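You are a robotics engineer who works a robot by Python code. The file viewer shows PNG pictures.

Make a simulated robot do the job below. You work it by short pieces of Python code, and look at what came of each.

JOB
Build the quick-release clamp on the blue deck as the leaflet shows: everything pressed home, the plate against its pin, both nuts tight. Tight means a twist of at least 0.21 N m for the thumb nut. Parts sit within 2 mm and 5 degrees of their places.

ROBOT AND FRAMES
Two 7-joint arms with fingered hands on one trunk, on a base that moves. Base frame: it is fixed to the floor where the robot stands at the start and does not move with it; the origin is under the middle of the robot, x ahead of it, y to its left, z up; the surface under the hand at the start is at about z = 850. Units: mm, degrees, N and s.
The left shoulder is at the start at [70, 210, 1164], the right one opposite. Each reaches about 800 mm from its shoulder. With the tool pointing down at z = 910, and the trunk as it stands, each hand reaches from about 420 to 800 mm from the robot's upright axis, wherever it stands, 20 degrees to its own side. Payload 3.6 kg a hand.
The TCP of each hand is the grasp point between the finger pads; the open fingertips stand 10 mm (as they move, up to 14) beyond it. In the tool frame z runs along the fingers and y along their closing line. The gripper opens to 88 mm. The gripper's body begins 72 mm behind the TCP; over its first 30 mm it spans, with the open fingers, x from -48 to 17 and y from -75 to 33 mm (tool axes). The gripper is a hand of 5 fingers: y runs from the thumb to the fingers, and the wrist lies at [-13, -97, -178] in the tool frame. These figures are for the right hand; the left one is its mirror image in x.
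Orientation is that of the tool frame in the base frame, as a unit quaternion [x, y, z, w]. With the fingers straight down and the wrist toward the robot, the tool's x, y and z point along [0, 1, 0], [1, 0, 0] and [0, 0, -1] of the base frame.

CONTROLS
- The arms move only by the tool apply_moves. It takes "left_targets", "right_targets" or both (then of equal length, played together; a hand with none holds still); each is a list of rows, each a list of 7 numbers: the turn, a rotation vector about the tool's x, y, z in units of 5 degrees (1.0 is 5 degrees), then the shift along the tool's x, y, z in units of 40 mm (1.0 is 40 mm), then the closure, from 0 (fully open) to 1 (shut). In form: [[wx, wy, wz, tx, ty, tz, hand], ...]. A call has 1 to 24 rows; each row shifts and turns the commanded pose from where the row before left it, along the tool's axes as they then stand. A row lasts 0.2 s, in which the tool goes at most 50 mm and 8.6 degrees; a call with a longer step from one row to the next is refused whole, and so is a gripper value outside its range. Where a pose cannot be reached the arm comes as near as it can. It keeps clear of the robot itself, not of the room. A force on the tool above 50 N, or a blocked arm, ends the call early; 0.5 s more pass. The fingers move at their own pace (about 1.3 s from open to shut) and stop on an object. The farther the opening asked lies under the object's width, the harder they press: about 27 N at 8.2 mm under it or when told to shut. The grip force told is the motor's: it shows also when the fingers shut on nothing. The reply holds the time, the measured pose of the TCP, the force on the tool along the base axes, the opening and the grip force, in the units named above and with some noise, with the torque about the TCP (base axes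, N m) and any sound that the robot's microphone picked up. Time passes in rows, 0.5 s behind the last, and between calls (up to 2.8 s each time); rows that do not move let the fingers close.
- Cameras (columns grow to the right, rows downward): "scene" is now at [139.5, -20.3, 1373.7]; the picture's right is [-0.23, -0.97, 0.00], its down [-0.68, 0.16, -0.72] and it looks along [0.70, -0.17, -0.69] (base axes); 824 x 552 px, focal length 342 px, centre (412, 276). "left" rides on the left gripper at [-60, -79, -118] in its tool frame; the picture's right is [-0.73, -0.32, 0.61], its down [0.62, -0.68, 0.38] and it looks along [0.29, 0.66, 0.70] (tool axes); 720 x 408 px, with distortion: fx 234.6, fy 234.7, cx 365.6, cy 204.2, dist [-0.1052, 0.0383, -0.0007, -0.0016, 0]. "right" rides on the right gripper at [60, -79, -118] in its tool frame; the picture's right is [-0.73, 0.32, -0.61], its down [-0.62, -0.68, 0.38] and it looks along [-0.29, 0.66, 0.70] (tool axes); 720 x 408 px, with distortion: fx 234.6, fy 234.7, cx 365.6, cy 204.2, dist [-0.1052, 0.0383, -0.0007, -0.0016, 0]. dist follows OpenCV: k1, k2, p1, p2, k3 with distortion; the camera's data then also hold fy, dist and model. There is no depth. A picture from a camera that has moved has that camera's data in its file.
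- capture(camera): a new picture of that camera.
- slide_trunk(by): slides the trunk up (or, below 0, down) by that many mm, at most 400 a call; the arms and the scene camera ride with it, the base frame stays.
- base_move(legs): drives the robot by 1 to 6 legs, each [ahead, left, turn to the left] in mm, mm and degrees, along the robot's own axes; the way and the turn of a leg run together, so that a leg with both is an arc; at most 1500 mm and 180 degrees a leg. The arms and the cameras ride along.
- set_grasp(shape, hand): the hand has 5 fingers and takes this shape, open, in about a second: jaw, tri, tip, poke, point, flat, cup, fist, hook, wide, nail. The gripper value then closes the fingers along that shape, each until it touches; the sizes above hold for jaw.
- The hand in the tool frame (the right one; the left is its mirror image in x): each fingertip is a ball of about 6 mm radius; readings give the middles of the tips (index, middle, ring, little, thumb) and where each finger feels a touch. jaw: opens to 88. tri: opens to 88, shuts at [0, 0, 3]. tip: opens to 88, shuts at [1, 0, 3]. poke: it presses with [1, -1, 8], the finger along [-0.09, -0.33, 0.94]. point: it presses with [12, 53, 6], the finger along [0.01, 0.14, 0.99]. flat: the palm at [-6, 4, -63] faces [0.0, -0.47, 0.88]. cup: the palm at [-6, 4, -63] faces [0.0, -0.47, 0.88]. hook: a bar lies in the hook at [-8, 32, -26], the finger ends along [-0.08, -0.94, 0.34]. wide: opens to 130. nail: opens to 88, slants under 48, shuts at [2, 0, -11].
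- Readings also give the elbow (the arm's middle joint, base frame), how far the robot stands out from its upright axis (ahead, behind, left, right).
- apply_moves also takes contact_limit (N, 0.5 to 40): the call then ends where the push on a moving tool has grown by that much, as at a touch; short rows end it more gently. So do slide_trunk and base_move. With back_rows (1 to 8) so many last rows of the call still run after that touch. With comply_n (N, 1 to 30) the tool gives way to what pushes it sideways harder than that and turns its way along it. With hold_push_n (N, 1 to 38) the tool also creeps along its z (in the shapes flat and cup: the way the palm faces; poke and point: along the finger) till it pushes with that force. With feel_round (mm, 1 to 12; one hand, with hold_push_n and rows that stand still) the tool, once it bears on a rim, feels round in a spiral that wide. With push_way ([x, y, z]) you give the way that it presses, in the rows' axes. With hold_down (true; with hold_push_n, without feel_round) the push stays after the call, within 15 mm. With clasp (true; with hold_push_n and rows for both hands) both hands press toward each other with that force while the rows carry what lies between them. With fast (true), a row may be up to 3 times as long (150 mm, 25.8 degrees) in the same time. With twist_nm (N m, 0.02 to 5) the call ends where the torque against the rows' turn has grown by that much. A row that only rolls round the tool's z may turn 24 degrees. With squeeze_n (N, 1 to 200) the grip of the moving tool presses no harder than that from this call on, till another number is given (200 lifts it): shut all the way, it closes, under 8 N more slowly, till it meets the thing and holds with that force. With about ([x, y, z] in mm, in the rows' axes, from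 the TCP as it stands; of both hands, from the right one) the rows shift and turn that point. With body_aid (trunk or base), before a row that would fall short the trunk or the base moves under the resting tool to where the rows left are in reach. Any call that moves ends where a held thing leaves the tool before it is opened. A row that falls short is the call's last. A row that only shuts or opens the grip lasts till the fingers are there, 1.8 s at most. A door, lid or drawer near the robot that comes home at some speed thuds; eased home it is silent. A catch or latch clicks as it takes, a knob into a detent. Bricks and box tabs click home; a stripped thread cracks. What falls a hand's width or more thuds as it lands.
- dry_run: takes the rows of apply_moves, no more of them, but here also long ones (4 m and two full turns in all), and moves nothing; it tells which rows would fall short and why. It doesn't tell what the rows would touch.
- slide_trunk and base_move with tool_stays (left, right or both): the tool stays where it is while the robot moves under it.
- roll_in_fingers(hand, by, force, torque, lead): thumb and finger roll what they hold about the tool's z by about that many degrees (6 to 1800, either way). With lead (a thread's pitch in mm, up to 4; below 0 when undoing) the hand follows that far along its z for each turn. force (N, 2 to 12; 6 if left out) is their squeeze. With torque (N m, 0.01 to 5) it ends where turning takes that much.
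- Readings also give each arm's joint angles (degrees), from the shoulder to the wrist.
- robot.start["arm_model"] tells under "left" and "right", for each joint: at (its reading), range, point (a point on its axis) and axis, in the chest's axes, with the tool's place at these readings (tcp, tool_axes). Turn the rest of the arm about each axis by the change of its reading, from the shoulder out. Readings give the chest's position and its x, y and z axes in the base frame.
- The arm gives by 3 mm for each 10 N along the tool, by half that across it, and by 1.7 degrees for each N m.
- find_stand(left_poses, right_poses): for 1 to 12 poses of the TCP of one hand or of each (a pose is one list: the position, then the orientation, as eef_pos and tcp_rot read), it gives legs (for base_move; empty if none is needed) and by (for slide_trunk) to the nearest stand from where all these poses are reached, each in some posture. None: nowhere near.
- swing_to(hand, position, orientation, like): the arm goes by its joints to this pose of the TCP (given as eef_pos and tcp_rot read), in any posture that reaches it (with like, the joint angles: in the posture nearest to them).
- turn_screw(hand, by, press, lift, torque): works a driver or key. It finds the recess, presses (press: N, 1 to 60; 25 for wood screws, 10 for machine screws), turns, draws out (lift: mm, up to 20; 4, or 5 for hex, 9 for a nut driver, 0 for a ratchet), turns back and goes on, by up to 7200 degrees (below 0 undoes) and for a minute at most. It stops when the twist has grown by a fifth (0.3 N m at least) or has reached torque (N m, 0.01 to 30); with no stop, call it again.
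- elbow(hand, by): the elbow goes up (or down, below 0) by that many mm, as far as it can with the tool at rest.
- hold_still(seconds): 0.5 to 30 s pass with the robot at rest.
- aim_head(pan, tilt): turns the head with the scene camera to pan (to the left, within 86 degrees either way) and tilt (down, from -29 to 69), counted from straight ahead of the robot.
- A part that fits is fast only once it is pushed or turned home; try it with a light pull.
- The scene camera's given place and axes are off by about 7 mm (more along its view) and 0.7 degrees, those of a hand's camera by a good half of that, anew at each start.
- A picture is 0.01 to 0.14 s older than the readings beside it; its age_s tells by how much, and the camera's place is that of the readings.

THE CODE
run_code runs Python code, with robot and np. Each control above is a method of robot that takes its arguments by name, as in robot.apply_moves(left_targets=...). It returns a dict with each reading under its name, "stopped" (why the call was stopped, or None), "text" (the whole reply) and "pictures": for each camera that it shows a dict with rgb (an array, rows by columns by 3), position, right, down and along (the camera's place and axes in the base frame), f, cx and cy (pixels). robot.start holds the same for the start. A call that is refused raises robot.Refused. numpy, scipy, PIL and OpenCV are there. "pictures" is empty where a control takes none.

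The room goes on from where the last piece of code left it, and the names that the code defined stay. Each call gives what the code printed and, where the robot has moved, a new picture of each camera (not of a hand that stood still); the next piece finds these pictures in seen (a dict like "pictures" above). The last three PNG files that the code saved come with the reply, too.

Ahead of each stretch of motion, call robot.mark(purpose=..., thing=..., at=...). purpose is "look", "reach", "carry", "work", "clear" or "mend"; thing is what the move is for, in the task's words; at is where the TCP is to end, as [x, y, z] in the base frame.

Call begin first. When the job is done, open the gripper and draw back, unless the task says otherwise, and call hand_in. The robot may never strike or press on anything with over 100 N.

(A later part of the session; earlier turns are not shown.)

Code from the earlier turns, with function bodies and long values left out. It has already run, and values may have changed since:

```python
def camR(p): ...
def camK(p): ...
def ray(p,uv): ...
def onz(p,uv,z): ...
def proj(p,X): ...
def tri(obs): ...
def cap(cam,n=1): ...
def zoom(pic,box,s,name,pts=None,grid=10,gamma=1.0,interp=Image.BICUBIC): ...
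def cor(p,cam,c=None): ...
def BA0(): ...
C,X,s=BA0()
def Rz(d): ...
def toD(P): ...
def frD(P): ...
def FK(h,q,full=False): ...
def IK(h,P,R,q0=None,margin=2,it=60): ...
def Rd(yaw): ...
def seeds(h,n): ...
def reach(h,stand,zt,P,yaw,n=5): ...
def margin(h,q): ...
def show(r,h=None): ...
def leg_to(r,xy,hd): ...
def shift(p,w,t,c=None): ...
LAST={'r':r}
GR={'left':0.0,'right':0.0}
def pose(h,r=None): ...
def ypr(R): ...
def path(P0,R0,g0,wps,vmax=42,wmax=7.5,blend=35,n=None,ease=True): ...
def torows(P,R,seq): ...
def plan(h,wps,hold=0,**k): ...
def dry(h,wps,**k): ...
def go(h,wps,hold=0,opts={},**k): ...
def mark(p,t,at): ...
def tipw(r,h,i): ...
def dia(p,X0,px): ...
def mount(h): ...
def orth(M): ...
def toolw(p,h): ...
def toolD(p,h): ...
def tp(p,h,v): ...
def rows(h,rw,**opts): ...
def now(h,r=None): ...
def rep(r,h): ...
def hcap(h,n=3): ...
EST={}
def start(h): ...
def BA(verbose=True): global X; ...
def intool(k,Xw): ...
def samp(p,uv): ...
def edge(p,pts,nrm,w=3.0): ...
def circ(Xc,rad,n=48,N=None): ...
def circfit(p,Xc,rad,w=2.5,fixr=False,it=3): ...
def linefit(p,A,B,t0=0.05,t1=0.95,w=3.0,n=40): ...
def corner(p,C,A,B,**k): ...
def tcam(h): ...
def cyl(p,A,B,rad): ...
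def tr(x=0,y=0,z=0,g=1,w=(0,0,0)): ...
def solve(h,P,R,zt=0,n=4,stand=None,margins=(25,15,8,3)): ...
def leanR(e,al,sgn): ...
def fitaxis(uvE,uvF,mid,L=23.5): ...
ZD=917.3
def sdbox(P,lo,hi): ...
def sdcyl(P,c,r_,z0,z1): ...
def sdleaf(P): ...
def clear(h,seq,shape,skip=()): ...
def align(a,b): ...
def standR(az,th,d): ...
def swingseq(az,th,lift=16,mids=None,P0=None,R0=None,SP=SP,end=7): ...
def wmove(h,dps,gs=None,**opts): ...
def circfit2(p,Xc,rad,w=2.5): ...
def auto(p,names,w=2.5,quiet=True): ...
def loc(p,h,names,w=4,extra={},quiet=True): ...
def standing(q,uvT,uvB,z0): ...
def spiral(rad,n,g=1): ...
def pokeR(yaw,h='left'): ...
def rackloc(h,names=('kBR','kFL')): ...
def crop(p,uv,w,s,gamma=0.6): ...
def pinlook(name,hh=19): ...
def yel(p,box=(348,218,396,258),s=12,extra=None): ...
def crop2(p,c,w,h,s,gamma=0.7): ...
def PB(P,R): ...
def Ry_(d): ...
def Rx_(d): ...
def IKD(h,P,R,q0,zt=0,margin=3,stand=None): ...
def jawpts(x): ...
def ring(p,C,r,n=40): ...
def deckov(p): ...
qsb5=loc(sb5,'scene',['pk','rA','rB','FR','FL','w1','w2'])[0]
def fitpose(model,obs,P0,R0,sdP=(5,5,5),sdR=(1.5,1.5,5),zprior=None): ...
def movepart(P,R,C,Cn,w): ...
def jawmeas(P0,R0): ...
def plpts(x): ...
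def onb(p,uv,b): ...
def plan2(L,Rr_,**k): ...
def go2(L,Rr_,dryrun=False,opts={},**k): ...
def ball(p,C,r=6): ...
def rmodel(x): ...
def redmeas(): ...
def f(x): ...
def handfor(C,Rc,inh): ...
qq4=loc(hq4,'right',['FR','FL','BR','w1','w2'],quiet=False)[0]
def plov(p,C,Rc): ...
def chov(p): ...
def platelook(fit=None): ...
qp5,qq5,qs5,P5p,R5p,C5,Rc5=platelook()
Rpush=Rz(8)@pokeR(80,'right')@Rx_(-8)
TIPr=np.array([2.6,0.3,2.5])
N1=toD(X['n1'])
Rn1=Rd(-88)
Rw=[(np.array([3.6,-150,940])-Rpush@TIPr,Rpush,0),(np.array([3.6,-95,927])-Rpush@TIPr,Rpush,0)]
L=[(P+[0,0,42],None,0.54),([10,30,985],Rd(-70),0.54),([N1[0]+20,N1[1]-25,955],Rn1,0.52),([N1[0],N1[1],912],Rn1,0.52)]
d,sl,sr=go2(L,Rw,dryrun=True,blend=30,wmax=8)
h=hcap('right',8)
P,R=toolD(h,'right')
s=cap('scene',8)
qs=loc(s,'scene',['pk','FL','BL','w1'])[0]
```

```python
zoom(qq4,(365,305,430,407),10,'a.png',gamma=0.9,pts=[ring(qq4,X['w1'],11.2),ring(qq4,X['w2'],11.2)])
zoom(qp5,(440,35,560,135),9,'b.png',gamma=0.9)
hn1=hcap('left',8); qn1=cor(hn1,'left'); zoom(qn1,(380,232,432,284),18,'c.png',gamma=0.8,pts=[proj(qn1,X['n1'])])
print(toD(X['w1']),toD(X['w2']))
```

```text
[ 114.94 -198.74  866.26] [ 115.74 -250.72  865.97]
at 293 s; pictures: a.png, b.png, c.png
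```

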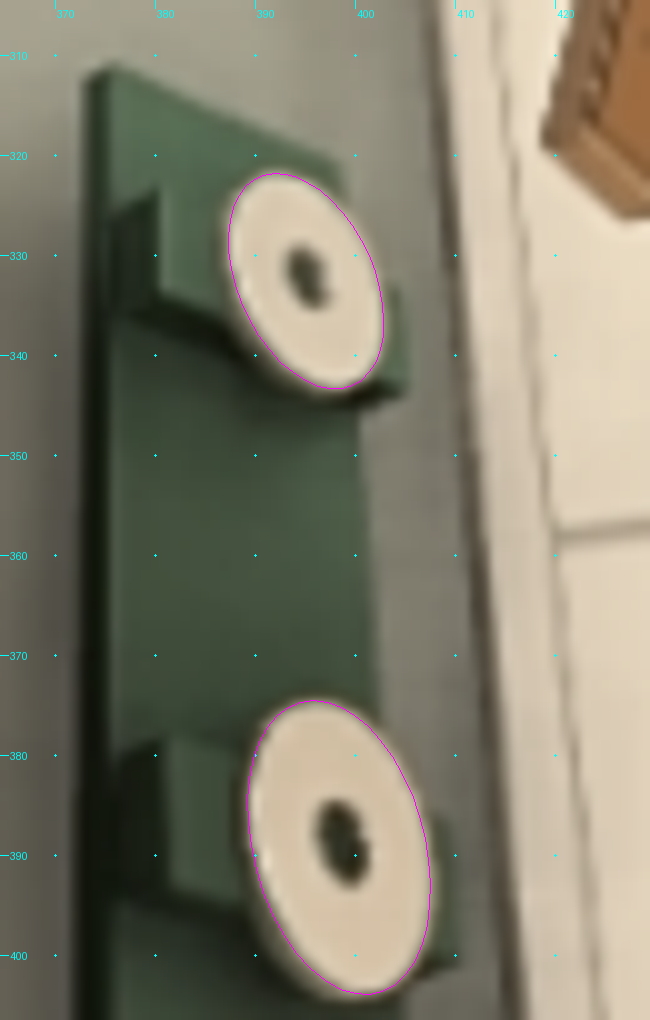

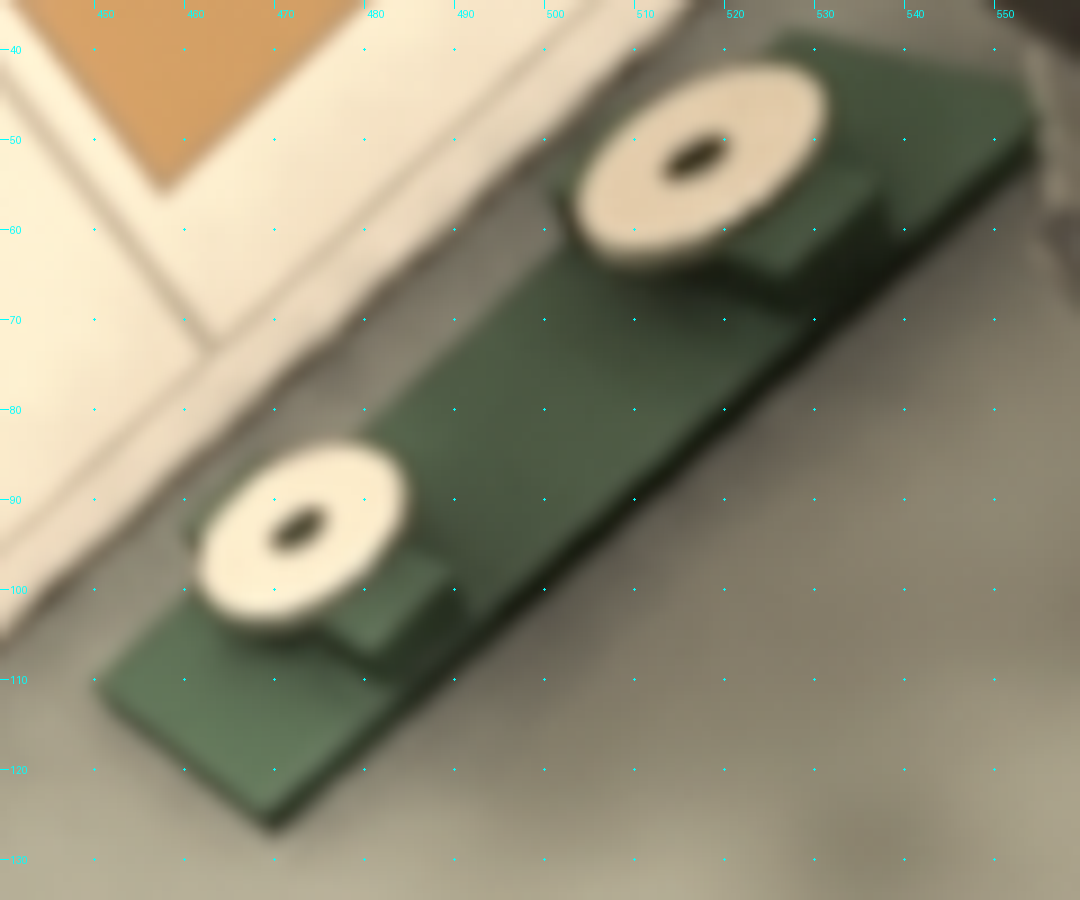

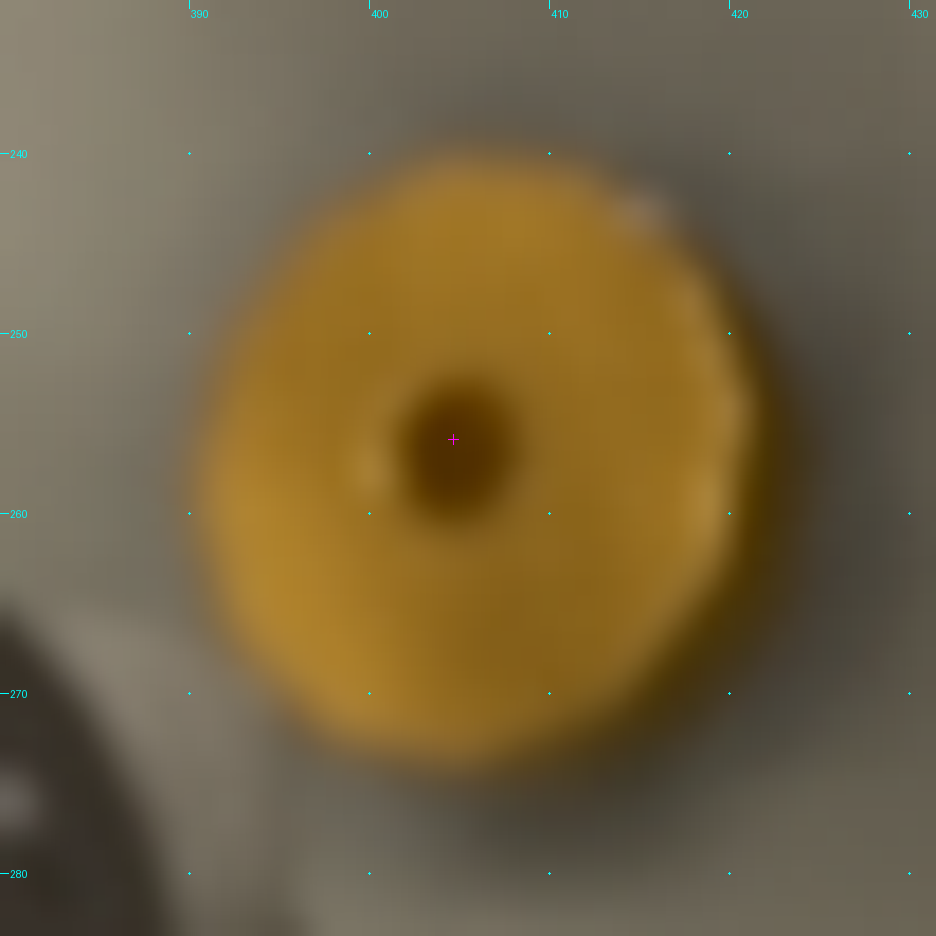

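```python
W1,W2=toD(X['w1']),toD(X['w2']); S1,S2=toD(X['s1']),toD(X['s2'])
for yaw in (91,80):
    for P_ in (W1+[0,0,2],W2+[0,0,2],S1+[0,0,2],S2+[0,0,2]):
        m,qq_,d=solve('right',P_,Rd(yaw)@Rx_(-1.5),zt=55,n=2); print(yaw,m,None if qq_ is None else np.round(qq_),round(d))
P,R=now('right'); Rw1=Rd(88)@Rx_(-1.5)
seq=[(P+[0,-14,2],None,0),(P+[10,-45,35],None,0),([W1[0]-20,W1[1]+25,950],Rw1,0),([W1[0],W1[1],915],Rw1,0)]
d=dry('right',seq+[([W1[0],W1[1],868],Rw1,0),([W1[0],W1[1],900],Rw1,0),([S1[0],S1[1],975],Rw1,0),([S1[0],S1[1],940],Rw1,0)],blend=15)
rw,sq=plan('right',seq,blend=15); clear('right',sq,'tri')
```

```text
91 15 [  86.   17. -130.   46.  -17.   63.   74.] 574
91 8 [  83.   18. -129.   34.  -17.   72.   68.] 589
91 25 [ 101.   20. -122.  109.  -62.   26.  140.] 395
91 25 [ 100.   30. -122.  111.  -58.   31.  129.] 387
80 25 [  85.   24. -121.   56.  -28.   53.   88.] 556
80 15 [  86.   24. -130.   47.  -15.   59.   77.] 572
80 25 [  90.   26. -110.  114.   88.  -33.   -9.] 376
80 25 [  89.   37. -109.  116.   95.  -36.  -23.] 368
17 rows
every row is in reach
right fingertips at the last pose, as now bent (base frame): [[789.0, 96.0, 939.0], [798.0, 90.0, 979.0], [808.0, 82.0, 986.0], [817.0, 77.0, 992.0], [785.0, 96.0, 975.0]]
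clearance {'deck': (4.5, 0, (0, -11, 2)), 'dow2': (14.3, 0, (-7, 10, 3))}
at 293 s; pictures: scene
```

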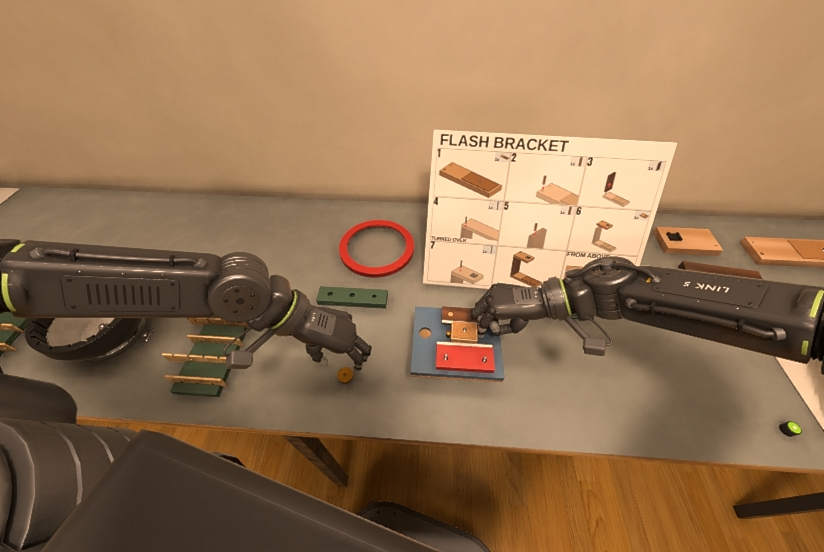

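```python
mark('reach','washer',[W1[0],W1[1],915])
r=go('right',seq,blend=15)
r=robot.set_grasp(shape='tri',hand='right'); GR['right']=0; LAST['r']=r
r=go('right',[([W1[0],W1[1],885],Rw1,0.6)],vmax=9); print(r['right_fingertips'],toD(r['right_elbow']))
hw1=hcap('right',8); qw1,P,R=loc(hw1,'right',['w1'],quiet=False); print(P,ypr(R))
Pw,Rw_=toolw(hw1,'right')
zoom(qw1,(300,185,410,295),10,'a.png',gamma=0.8,pts=[ring(qw1,X['w1'],11.2)]+[ball(qw1,frD(P+R@t),6) for t in hw1['tips'][[0,1,4]]])
```

```text
[right] t=295.6 P [ 113.86 -198.05  913.8 ] ypr [87.9  -1.69  0.01] (± [0.37 0.31 0.7 ] ) F [-0.63 -0.58  0.2 ] T [-0.01 -0.01  0.  ] gap 0.0 gf 0.0 q [  91   24 -125   57  -24   59   83] tips [3.3, -3.1, 0.9] [4.3, -2.8, -33.9]
   right joints allow a turn about the tool's z of : [50.0, -20.0]
[right] t=299.0 P [ 115.23 -198.62  885.13] ypr [87.97 -1.66 -0.01] (± [0.42 0.04 0.67] ) F [ 0.2  -0.24  0.4 ] T [0.02 0.01 0.  ] gap 35.8 gf 0.0 q [  87   22 -124   52  -24   60   80] tips [7.1, 23.4, 3.1] [0.2, -23.8, 2.4]
   right joints allow a turn about the tool's z of : [50.0, -20.0]
[[7.1, 23.4, 3.1], [-7.9, 23.4, 2.6], [-20.5, -6.7, -46.5], [-31.6, -7.5, -51.4], [0.2, -23.8, 2.4]] [-138.86 -323.95 1194.5 ]
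w1 [0.09 0.06] r 11.05 e 0.10
loc ['w1'] shift [-0.79  0.09 -0.21] res 0.07
[ 114.39 -198.51  884.9 ] [87.96 -1.66  0.  ]
at 299 s; pictures: scene, right, a.png
```

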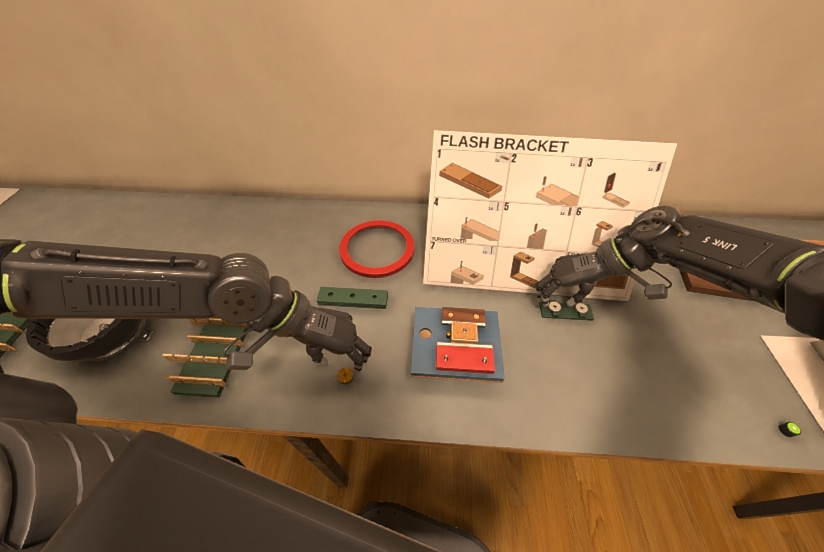

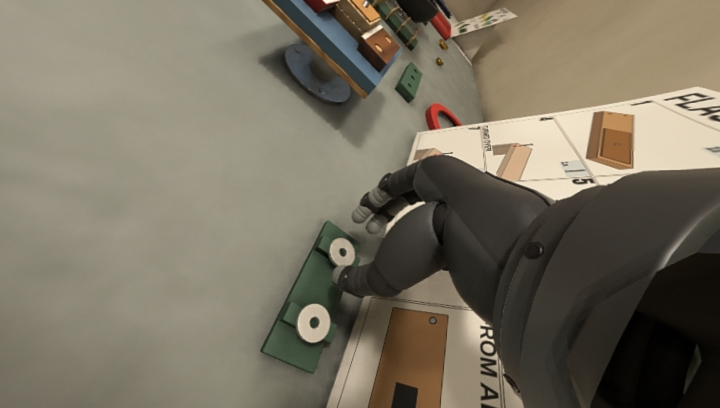

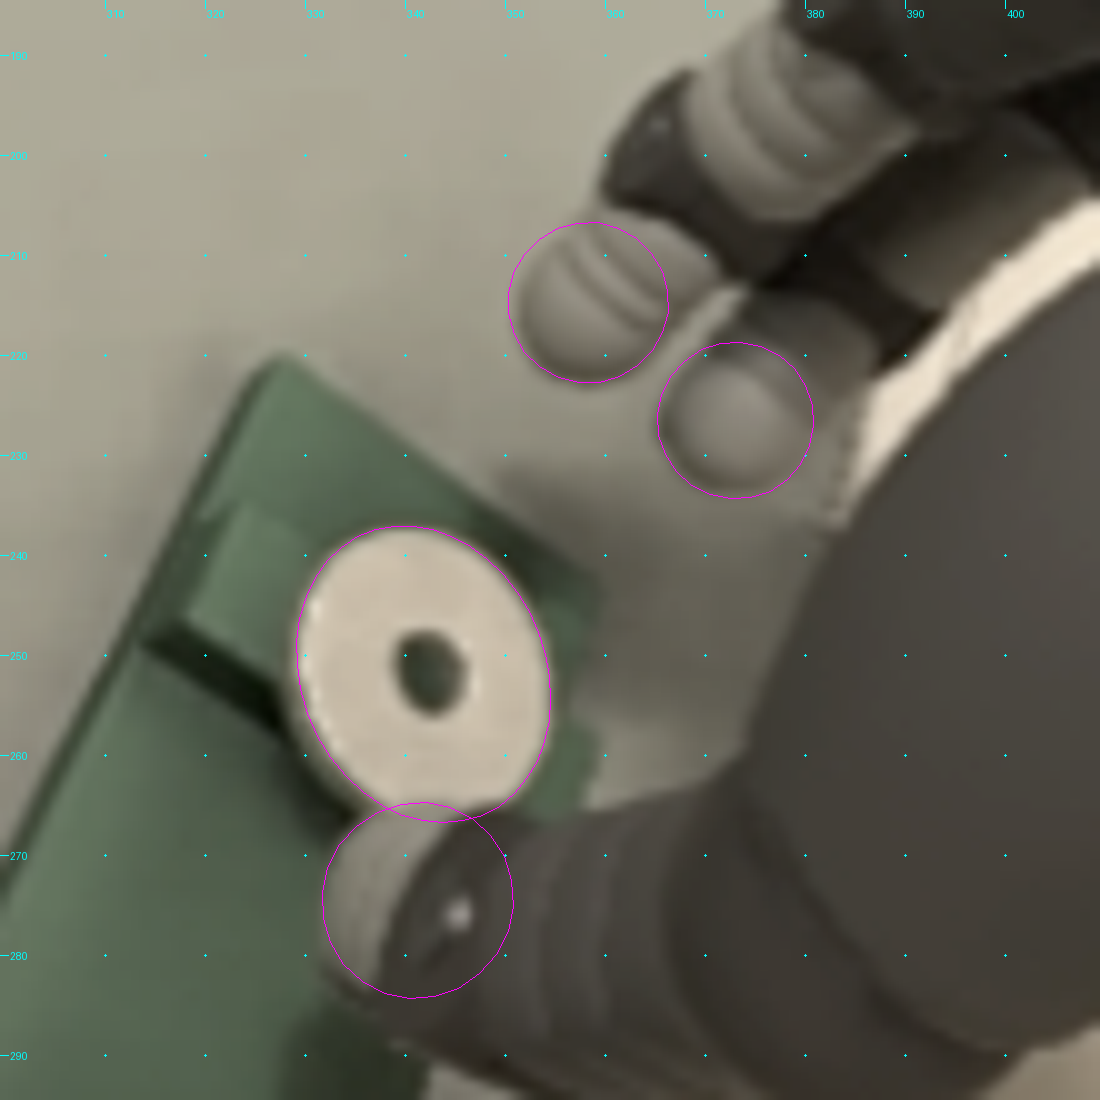

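```python
Rw1=Rd(88)@Rx_(-1.0)
Tw=np.array([W1[0],W1[1],865.0])-Rw1@[-0.2,0.7,2.9]
EST['right']=(P,R)
mark('reach','washer',Tw)
r=go('right',[(Tw,Rw1,0.645)],vmax=9)
hw2=hcap('right',8); qw2,P,R=loc(hw2,'right',['w1','w2'],quiet=False); print(P,Tw,ypr(R),[P+R@t for t in hw2['tips'][[0,1,4]]])
zoom(qw2,(310,185,410,285),11,'a.png',gamma=0.8,pts=[ring(qw2,X['w1'],11.2)]+[ball(qw2,frD(P+R@t),6) for t in hw2['tips'][[0,1,4]]])
print(toD(tri([(cor(hw2,'right'),qw2['obs']['w1']),(cor(hw1,'right'),qw1['obs']['w1']),(qq4,qq4['obs']['w1']),(qsb5,qsb5['obs']['w1'])])[0]))
```

```text
[right] t=300.4 P [ 115.8  -199.92  867.87] ypr [87.99 -1.15 -0.06] (± [-0.12  0.17  0.53] ) F [-0.74  0.24 -0.3 ] T [-0.   -0.02  0.01] gap 32.0 gf 0.1 q [  85   21 -124   49  -24   59   79] tips [6.5, 22.0, 2.8] [0.3, -23.9, 2.0]
   right joints allow a turn about the tool's z of : [50.0, -20.0]
w1 [0.06 0.05] r 11.08 e 0.08
w2 [0.   0.03] r 11.04 e 0.08
loc ['w1', 'w2'] shift [-1.27  0.9  -0.23] res 0.05
[ 114.48 -199.    867.62] [ 114.72 -199.49  867.89] [88.   -1.14 -0.02] [array([ 108.75, -176.73,  865.26]), array([ 123.75, -176.96,  865.37]), array([ 113.35, -222.83,  865.15])]
[ 116.01 -198.68  865.59]
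at 300 s; pictures: scene, right, a.png
```

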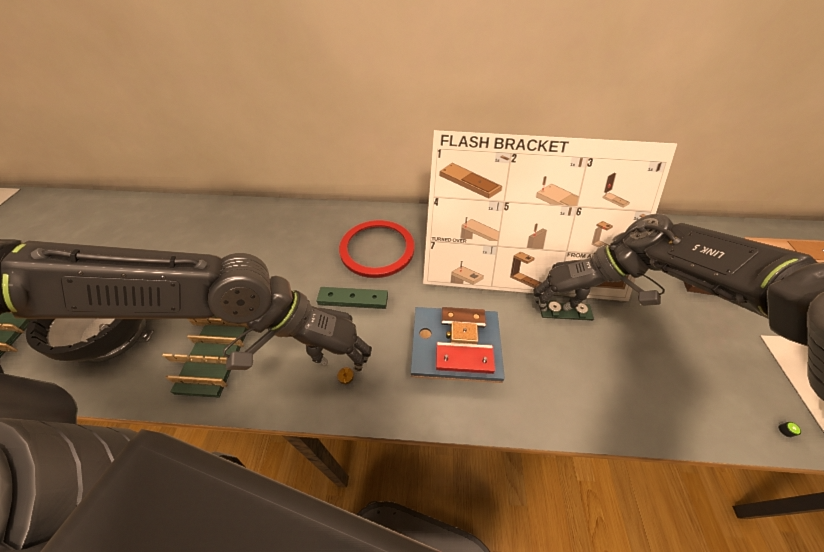

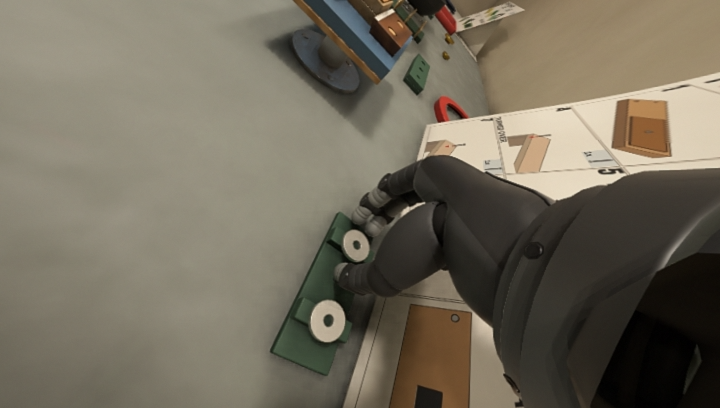

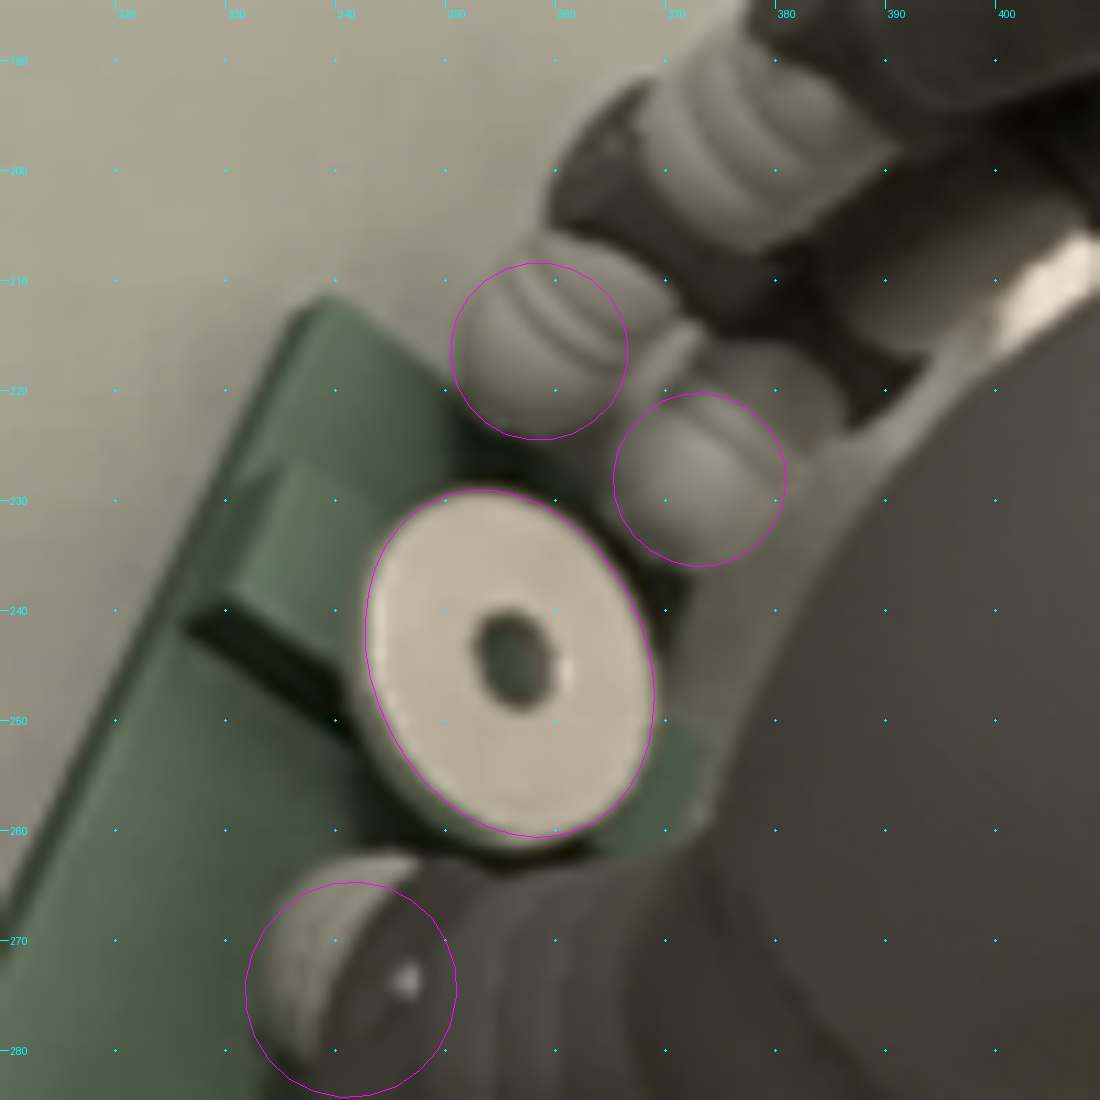

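```python
r=rows('right',[tr(z=0.4,y=-0.3,g=0.69),tr(g=1)],squeeze_n=4); print(r['right_fingertips'])
hw3=hcap('right',8); qw3,P,R=loc(hw3,'right',['w2'],quiet=False); print(P,ypr(R),[P+R@t for t in hw3['tips'][[0,1,4]]])
zoom(qw3,(310,185,410,285),11,'a.png',gamma=0.8,pts=[ring(qw3,X['w1'],11.2)])
```

```text
[right] t=302.2 P [ 115.28 -199.73  867.61] ypr [88.   -1.22 -0.1 ] (± [ 0.18 -0.53  0.69] ) F [-0.17  0.15  0.2 ] T [0.05 0.01 0.03] gap 15.6 gf 2.9 q [  85   21 -124   49  -24   59   79] tips [7.6, 12.0, 2.9] [-0.4, -16.2, 2.5]
   right_touch : [[5.4, 8.1, 3.5], [-5.7, 8.9, 4.1], None, None, [-1.6, -11.5, 2.0]]
   right joints allow a turn about the tool's z of : [50.0, -20.0]
[[7.6, 12.0, 2.9], [-7.9, 12.9, 3.9], [-21.8, -6.1, -49.2], [-29.7, -6.2, -54.0], [-0.4, -16.2, 2.5]]
w2 [0.07 0.04] r 11.05 e 0.09
loc ['w2'] shift [-0.94  0.08 -0.34] res 0.06
[ 114.3  -199.64  867.25] [88.   -1.23 -0.08] [array([ 107.13, -187.33,  864.6 ]), array([ 122.65, -186.95,  863.64]), array([ 114.14, -215.79,  864.4 ])]
at 302 s; pictures: scene, right, a.png
```

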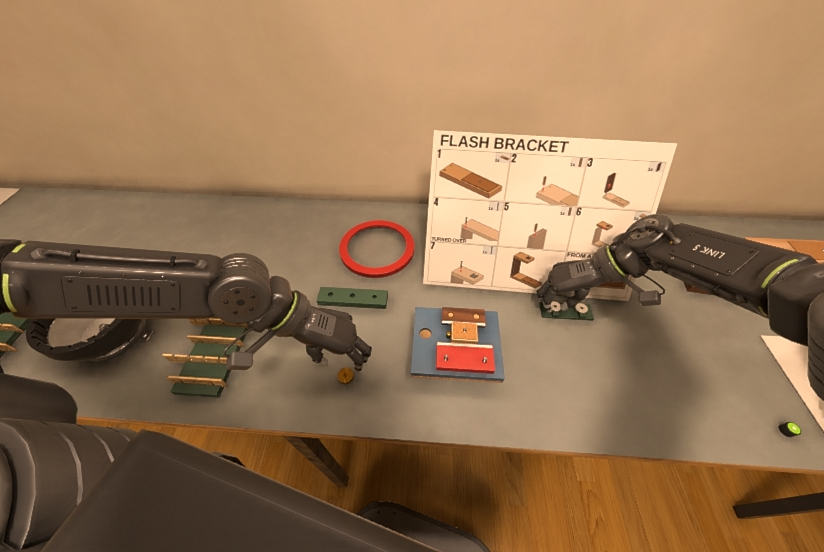

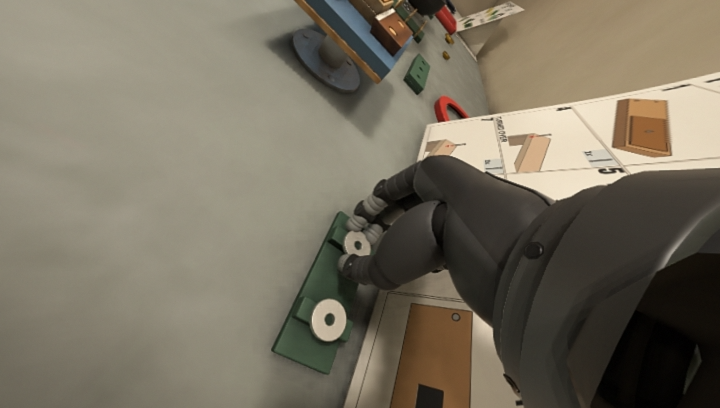

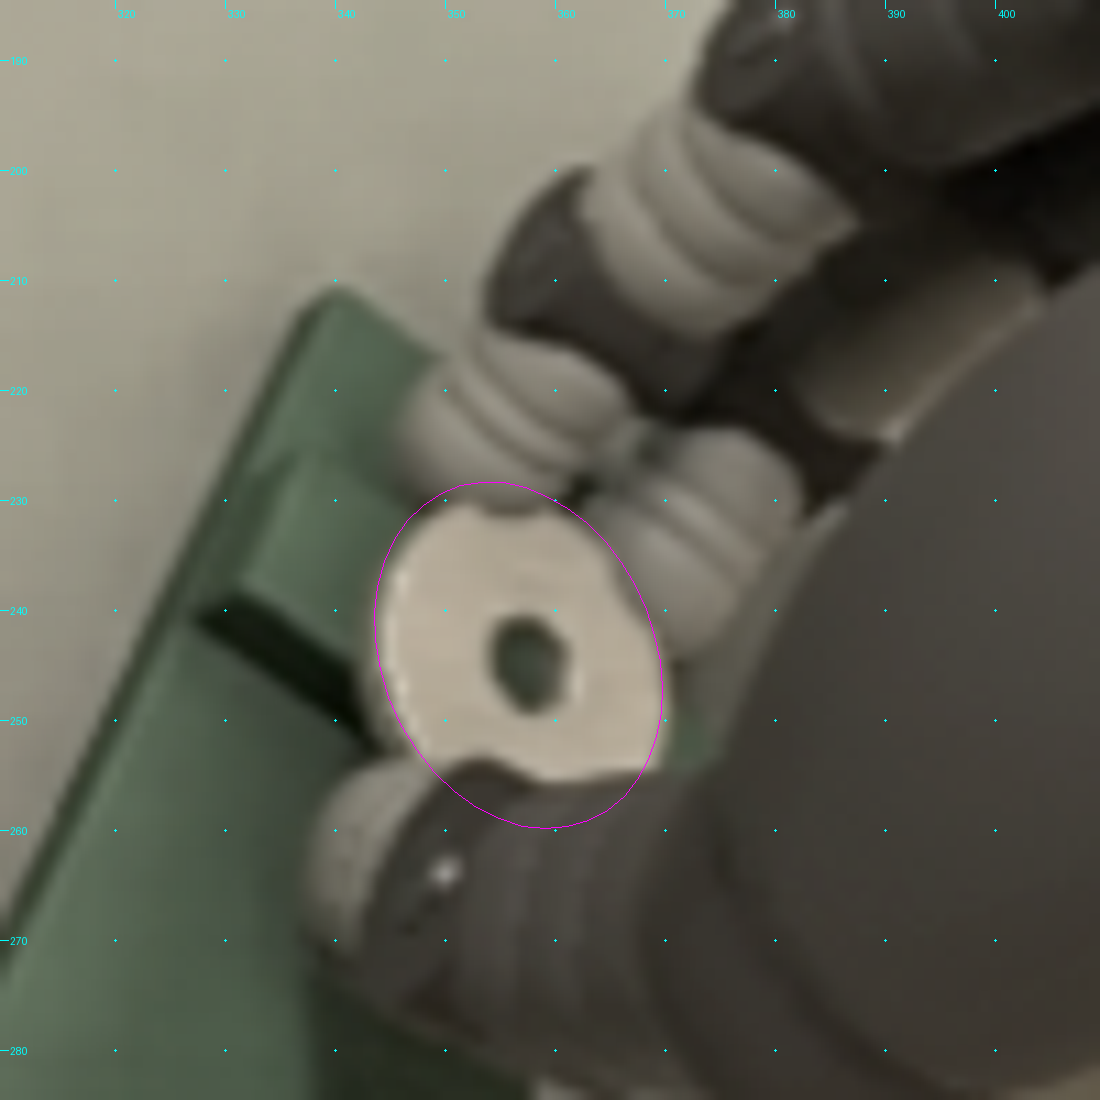

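```python
def washfit(q,C0,R0,rad=11.08,rh=3.3,vis=None,w=2.5):
    """fit washer top centre (deck) at given plane from its hole and rim"""
    uv,Xc,r_,e=circfit(q,frD(C0),rad,w,fixr=True); return toD(Xc),uv,e
Cw=toD(onz(qw3,(357.3,244.6),866.2)); Cw,uv,e=washfit(qw3,Cw,None); WinH=R.T@(Cw-P); print(Cw,uv,e,WinH)
mark('carry','washer',[S1[0],S1[1],940])
r=wmove('right',[[0,0,3],[0,0,9],[0,0,16]]); print(r['right_fingertips'])
hw4=hcap('right',8); qw4=cor(hw4,'right'); P,R=toolD(hw4,'right')
zoom(qw4,(310,185,410,285),11,'a.png',gamma=0.8,pts=[ring(qw4,frD(P+R@WinH),11.1)])
```

```text
[ 115.7  -199.46  866.2 ] [357.57 245.2 ] 0.09538229935296888 [-1.39  0.2   1.06]
[right] t=303.3 P [ 116.12 -199.62  883.07] ypr [87.94 -1.06 -0.08] (± [-0.13  0.43  0.03] ) F [0.2  0.84 0.7 ] T [ 0.02 -0.01 -0.03] gap 14.7 gf 3.0 q [  87   22 -124   52  -25   59   81] tips [7.2, 13.2, 4.3] [-0.4, -16.2, 2.5]
   right_touch : [[4.9, 7.6, 2.6], [-6.2, 9.0, 4.4], None, None, [-1.4, -10.9, 3.3]]
   right joints allow a turn about the tool's z of : [50.0, -20.0]
[[7.2, 13.2, 4.3], [-7.9, 12.9, 3.9], [-21.6, -5.3, -50.9], [-29.5, -6.1, -55.2], [-0.4, -16.2, 2.5]]
at 303 s; pictures: scene, right, a.png
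```

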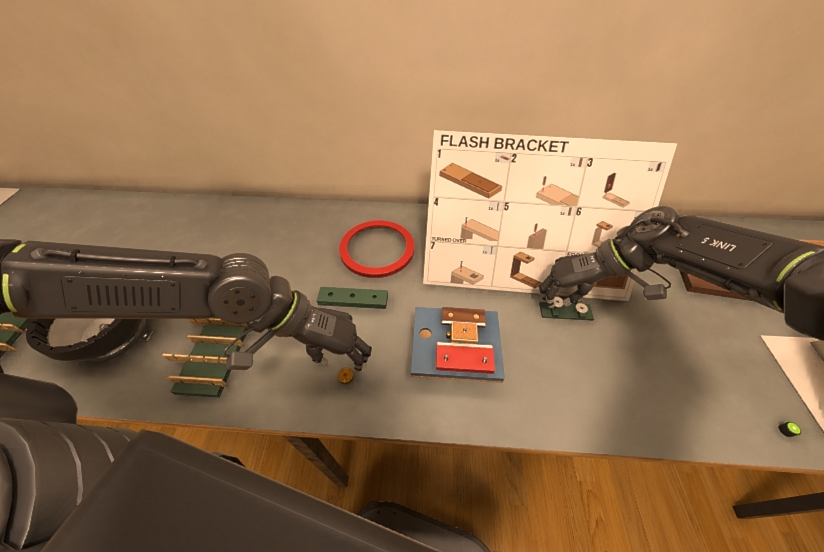

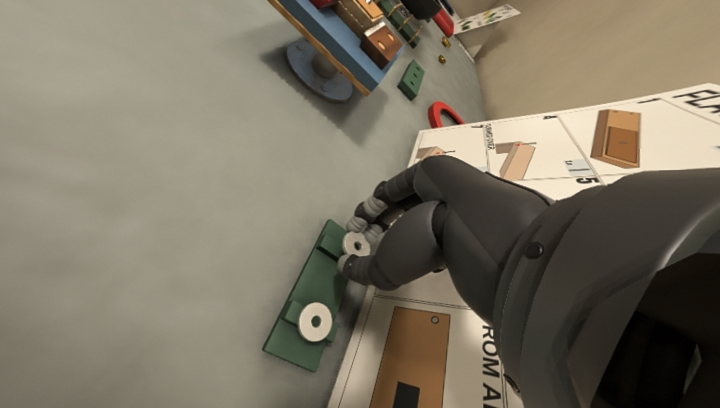

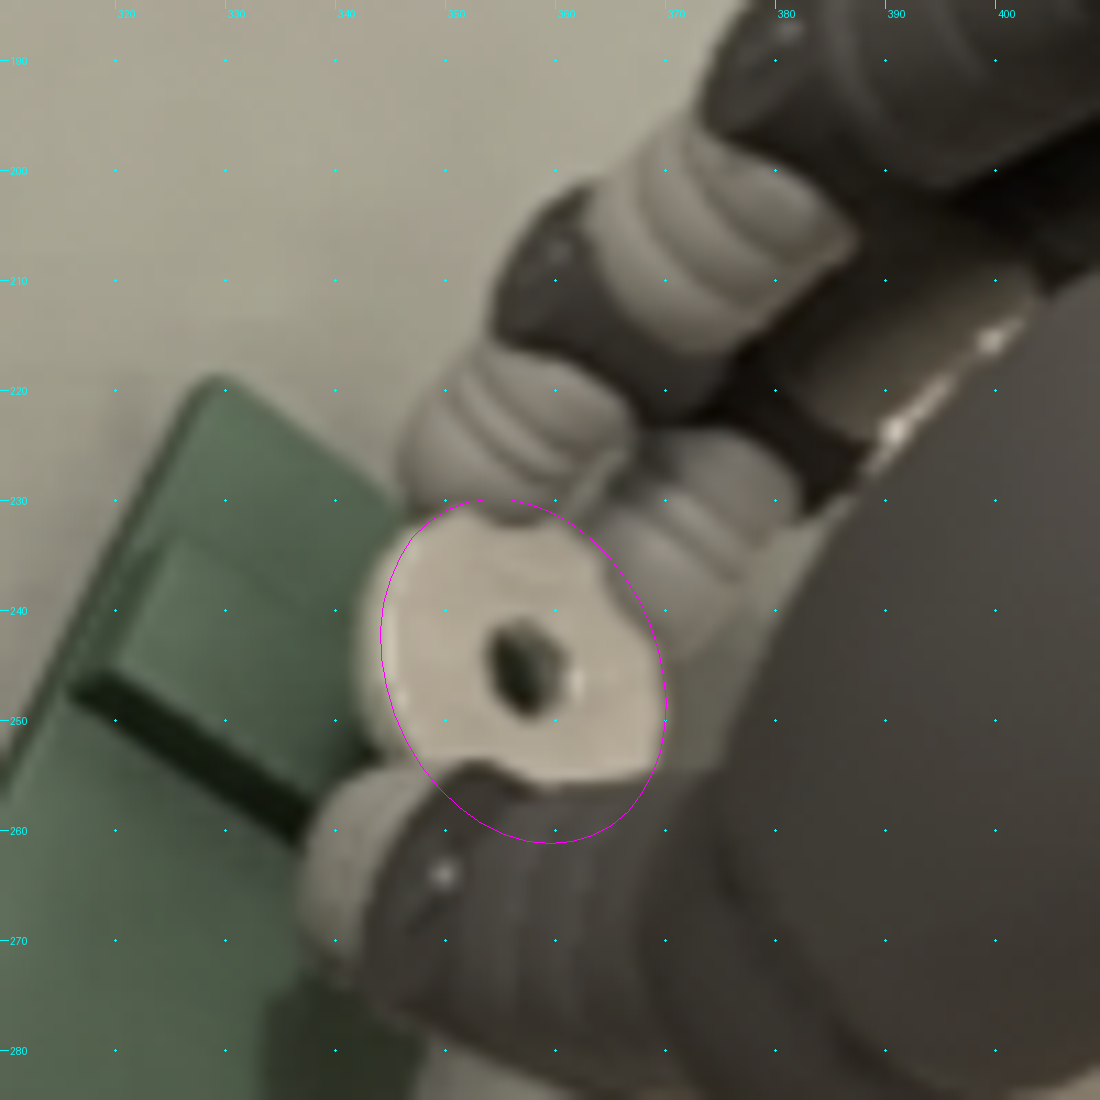

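```python
Th=np.array([S1[0],S1[1],948.0])-Rw1@WinH
seq=[([105,-185,935],Rw1,1),([40,-110,975],Rw1,1),(Th+[3,-8,22],Rw1,1),(Th,Rw1,1)]
rw,sq=plan('right',seq,blend=30,vmax=36); print(np.round([s_[0] for s_ in sq])); 
d=dry('right',seq,blend=30,vmax=36)
if 'every row' in d['text']:
    r=go('right',seq,blend=30,vmax=36)
    hw5=hcap('right',8); sw5=cap('scene',8); lw5=hcap('left',8)
    qw5,P,R=loc(hw5,'right',['FR','FL','BR'],quiet=False); print(P,ypr(R))
    zoom(qw5,(290,190,400,345),7,'a.png',gamma=0.7,pts=[ring(qw5,frD(P+R@WinH),11.1)]+deckov(qw5))
    qs=loc(sw5,'scene',['pk','FL','BL','w2'],quiet=False)[0]
    zoom(qs,(410,320,480,385),14,'b.png',gamma=0.7,pts=[ring(qs,frD(P+R@WinH),11.1)]+deckov(qs))
    ql=cor(lw5,'left'); zoom(ql,(270,70,350,160),11,'c.png',gamma=0.7,pts=[ring(ql,frD(P+R@WinH),11.1)]+deckov(ql))
```

```text
[[ 112. -195.  900.]
 [ 104. -184.  929.]
 [  87. -164.  946.]
 [  67. -141.  958.]
 [  47. -118.  970.]
 [  28.  -92.  974.]
 [   9.  -65.  974.]
 [  -9.  -37.  973.]
 [ -28.  -10.  972.]
 [ -42.   13.  963.]
 [ -44.   18.  949.]]
11 rows
every row is in reach
right fingertips at the last pose, as now bent (base frame): [[788.0, 111.0, 946.0], [802.0, 106.0, 946.0], [807.0, 84.0, 1000.0], [815.0, 79.0, 1004.0], [784.0, 83.0, 947.0]]
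[right] t=306.1 P [-44.54  18.75 949.98] ypr [87.93 -0.87 -0.1 ] (± [ 0.56 -0.95  0.42] ) F [ 0.43 -0.26 -0.3 ] T [-0.04  0.02 -0.01] gap 13.8 gf 2.6 q [ 114   11 -136  112  -31   13  120] tips [6.9, 11.4, 3.1] [0.5, -15.4, 3.9]
   right_touch : [[4.1, 6.7, 3.0], [-6.1, 9.2, 3.3], None, None, [-0.7, -10.4, 2.9]]
   right joints allow a turn about the tool's z of : [70.0, -120.0]
FR [-0.1  -0.04]
FL [ 0.05 -0.17]
loc ['FR', 'FL'] shift [ 1.53 -0.07 -0.5 ] res 0.09
[-42.97  18.64 949.48] [87.94 -0.87 -0.14]
pk [-0.36 -0.38] r 8.84 e 0.16
FL [0.61 2.2 ]
BL [-0.03 -0.27]
w2 [0.09 0.19] r 10.88 e 0.17
loc ['pk', 'FL', 'BL', 'w2'] shift [ 0.23 -0.14 -0.05] res 0.83
at 306 s; pictures: scene, right, a.png, b.png, c.png
```

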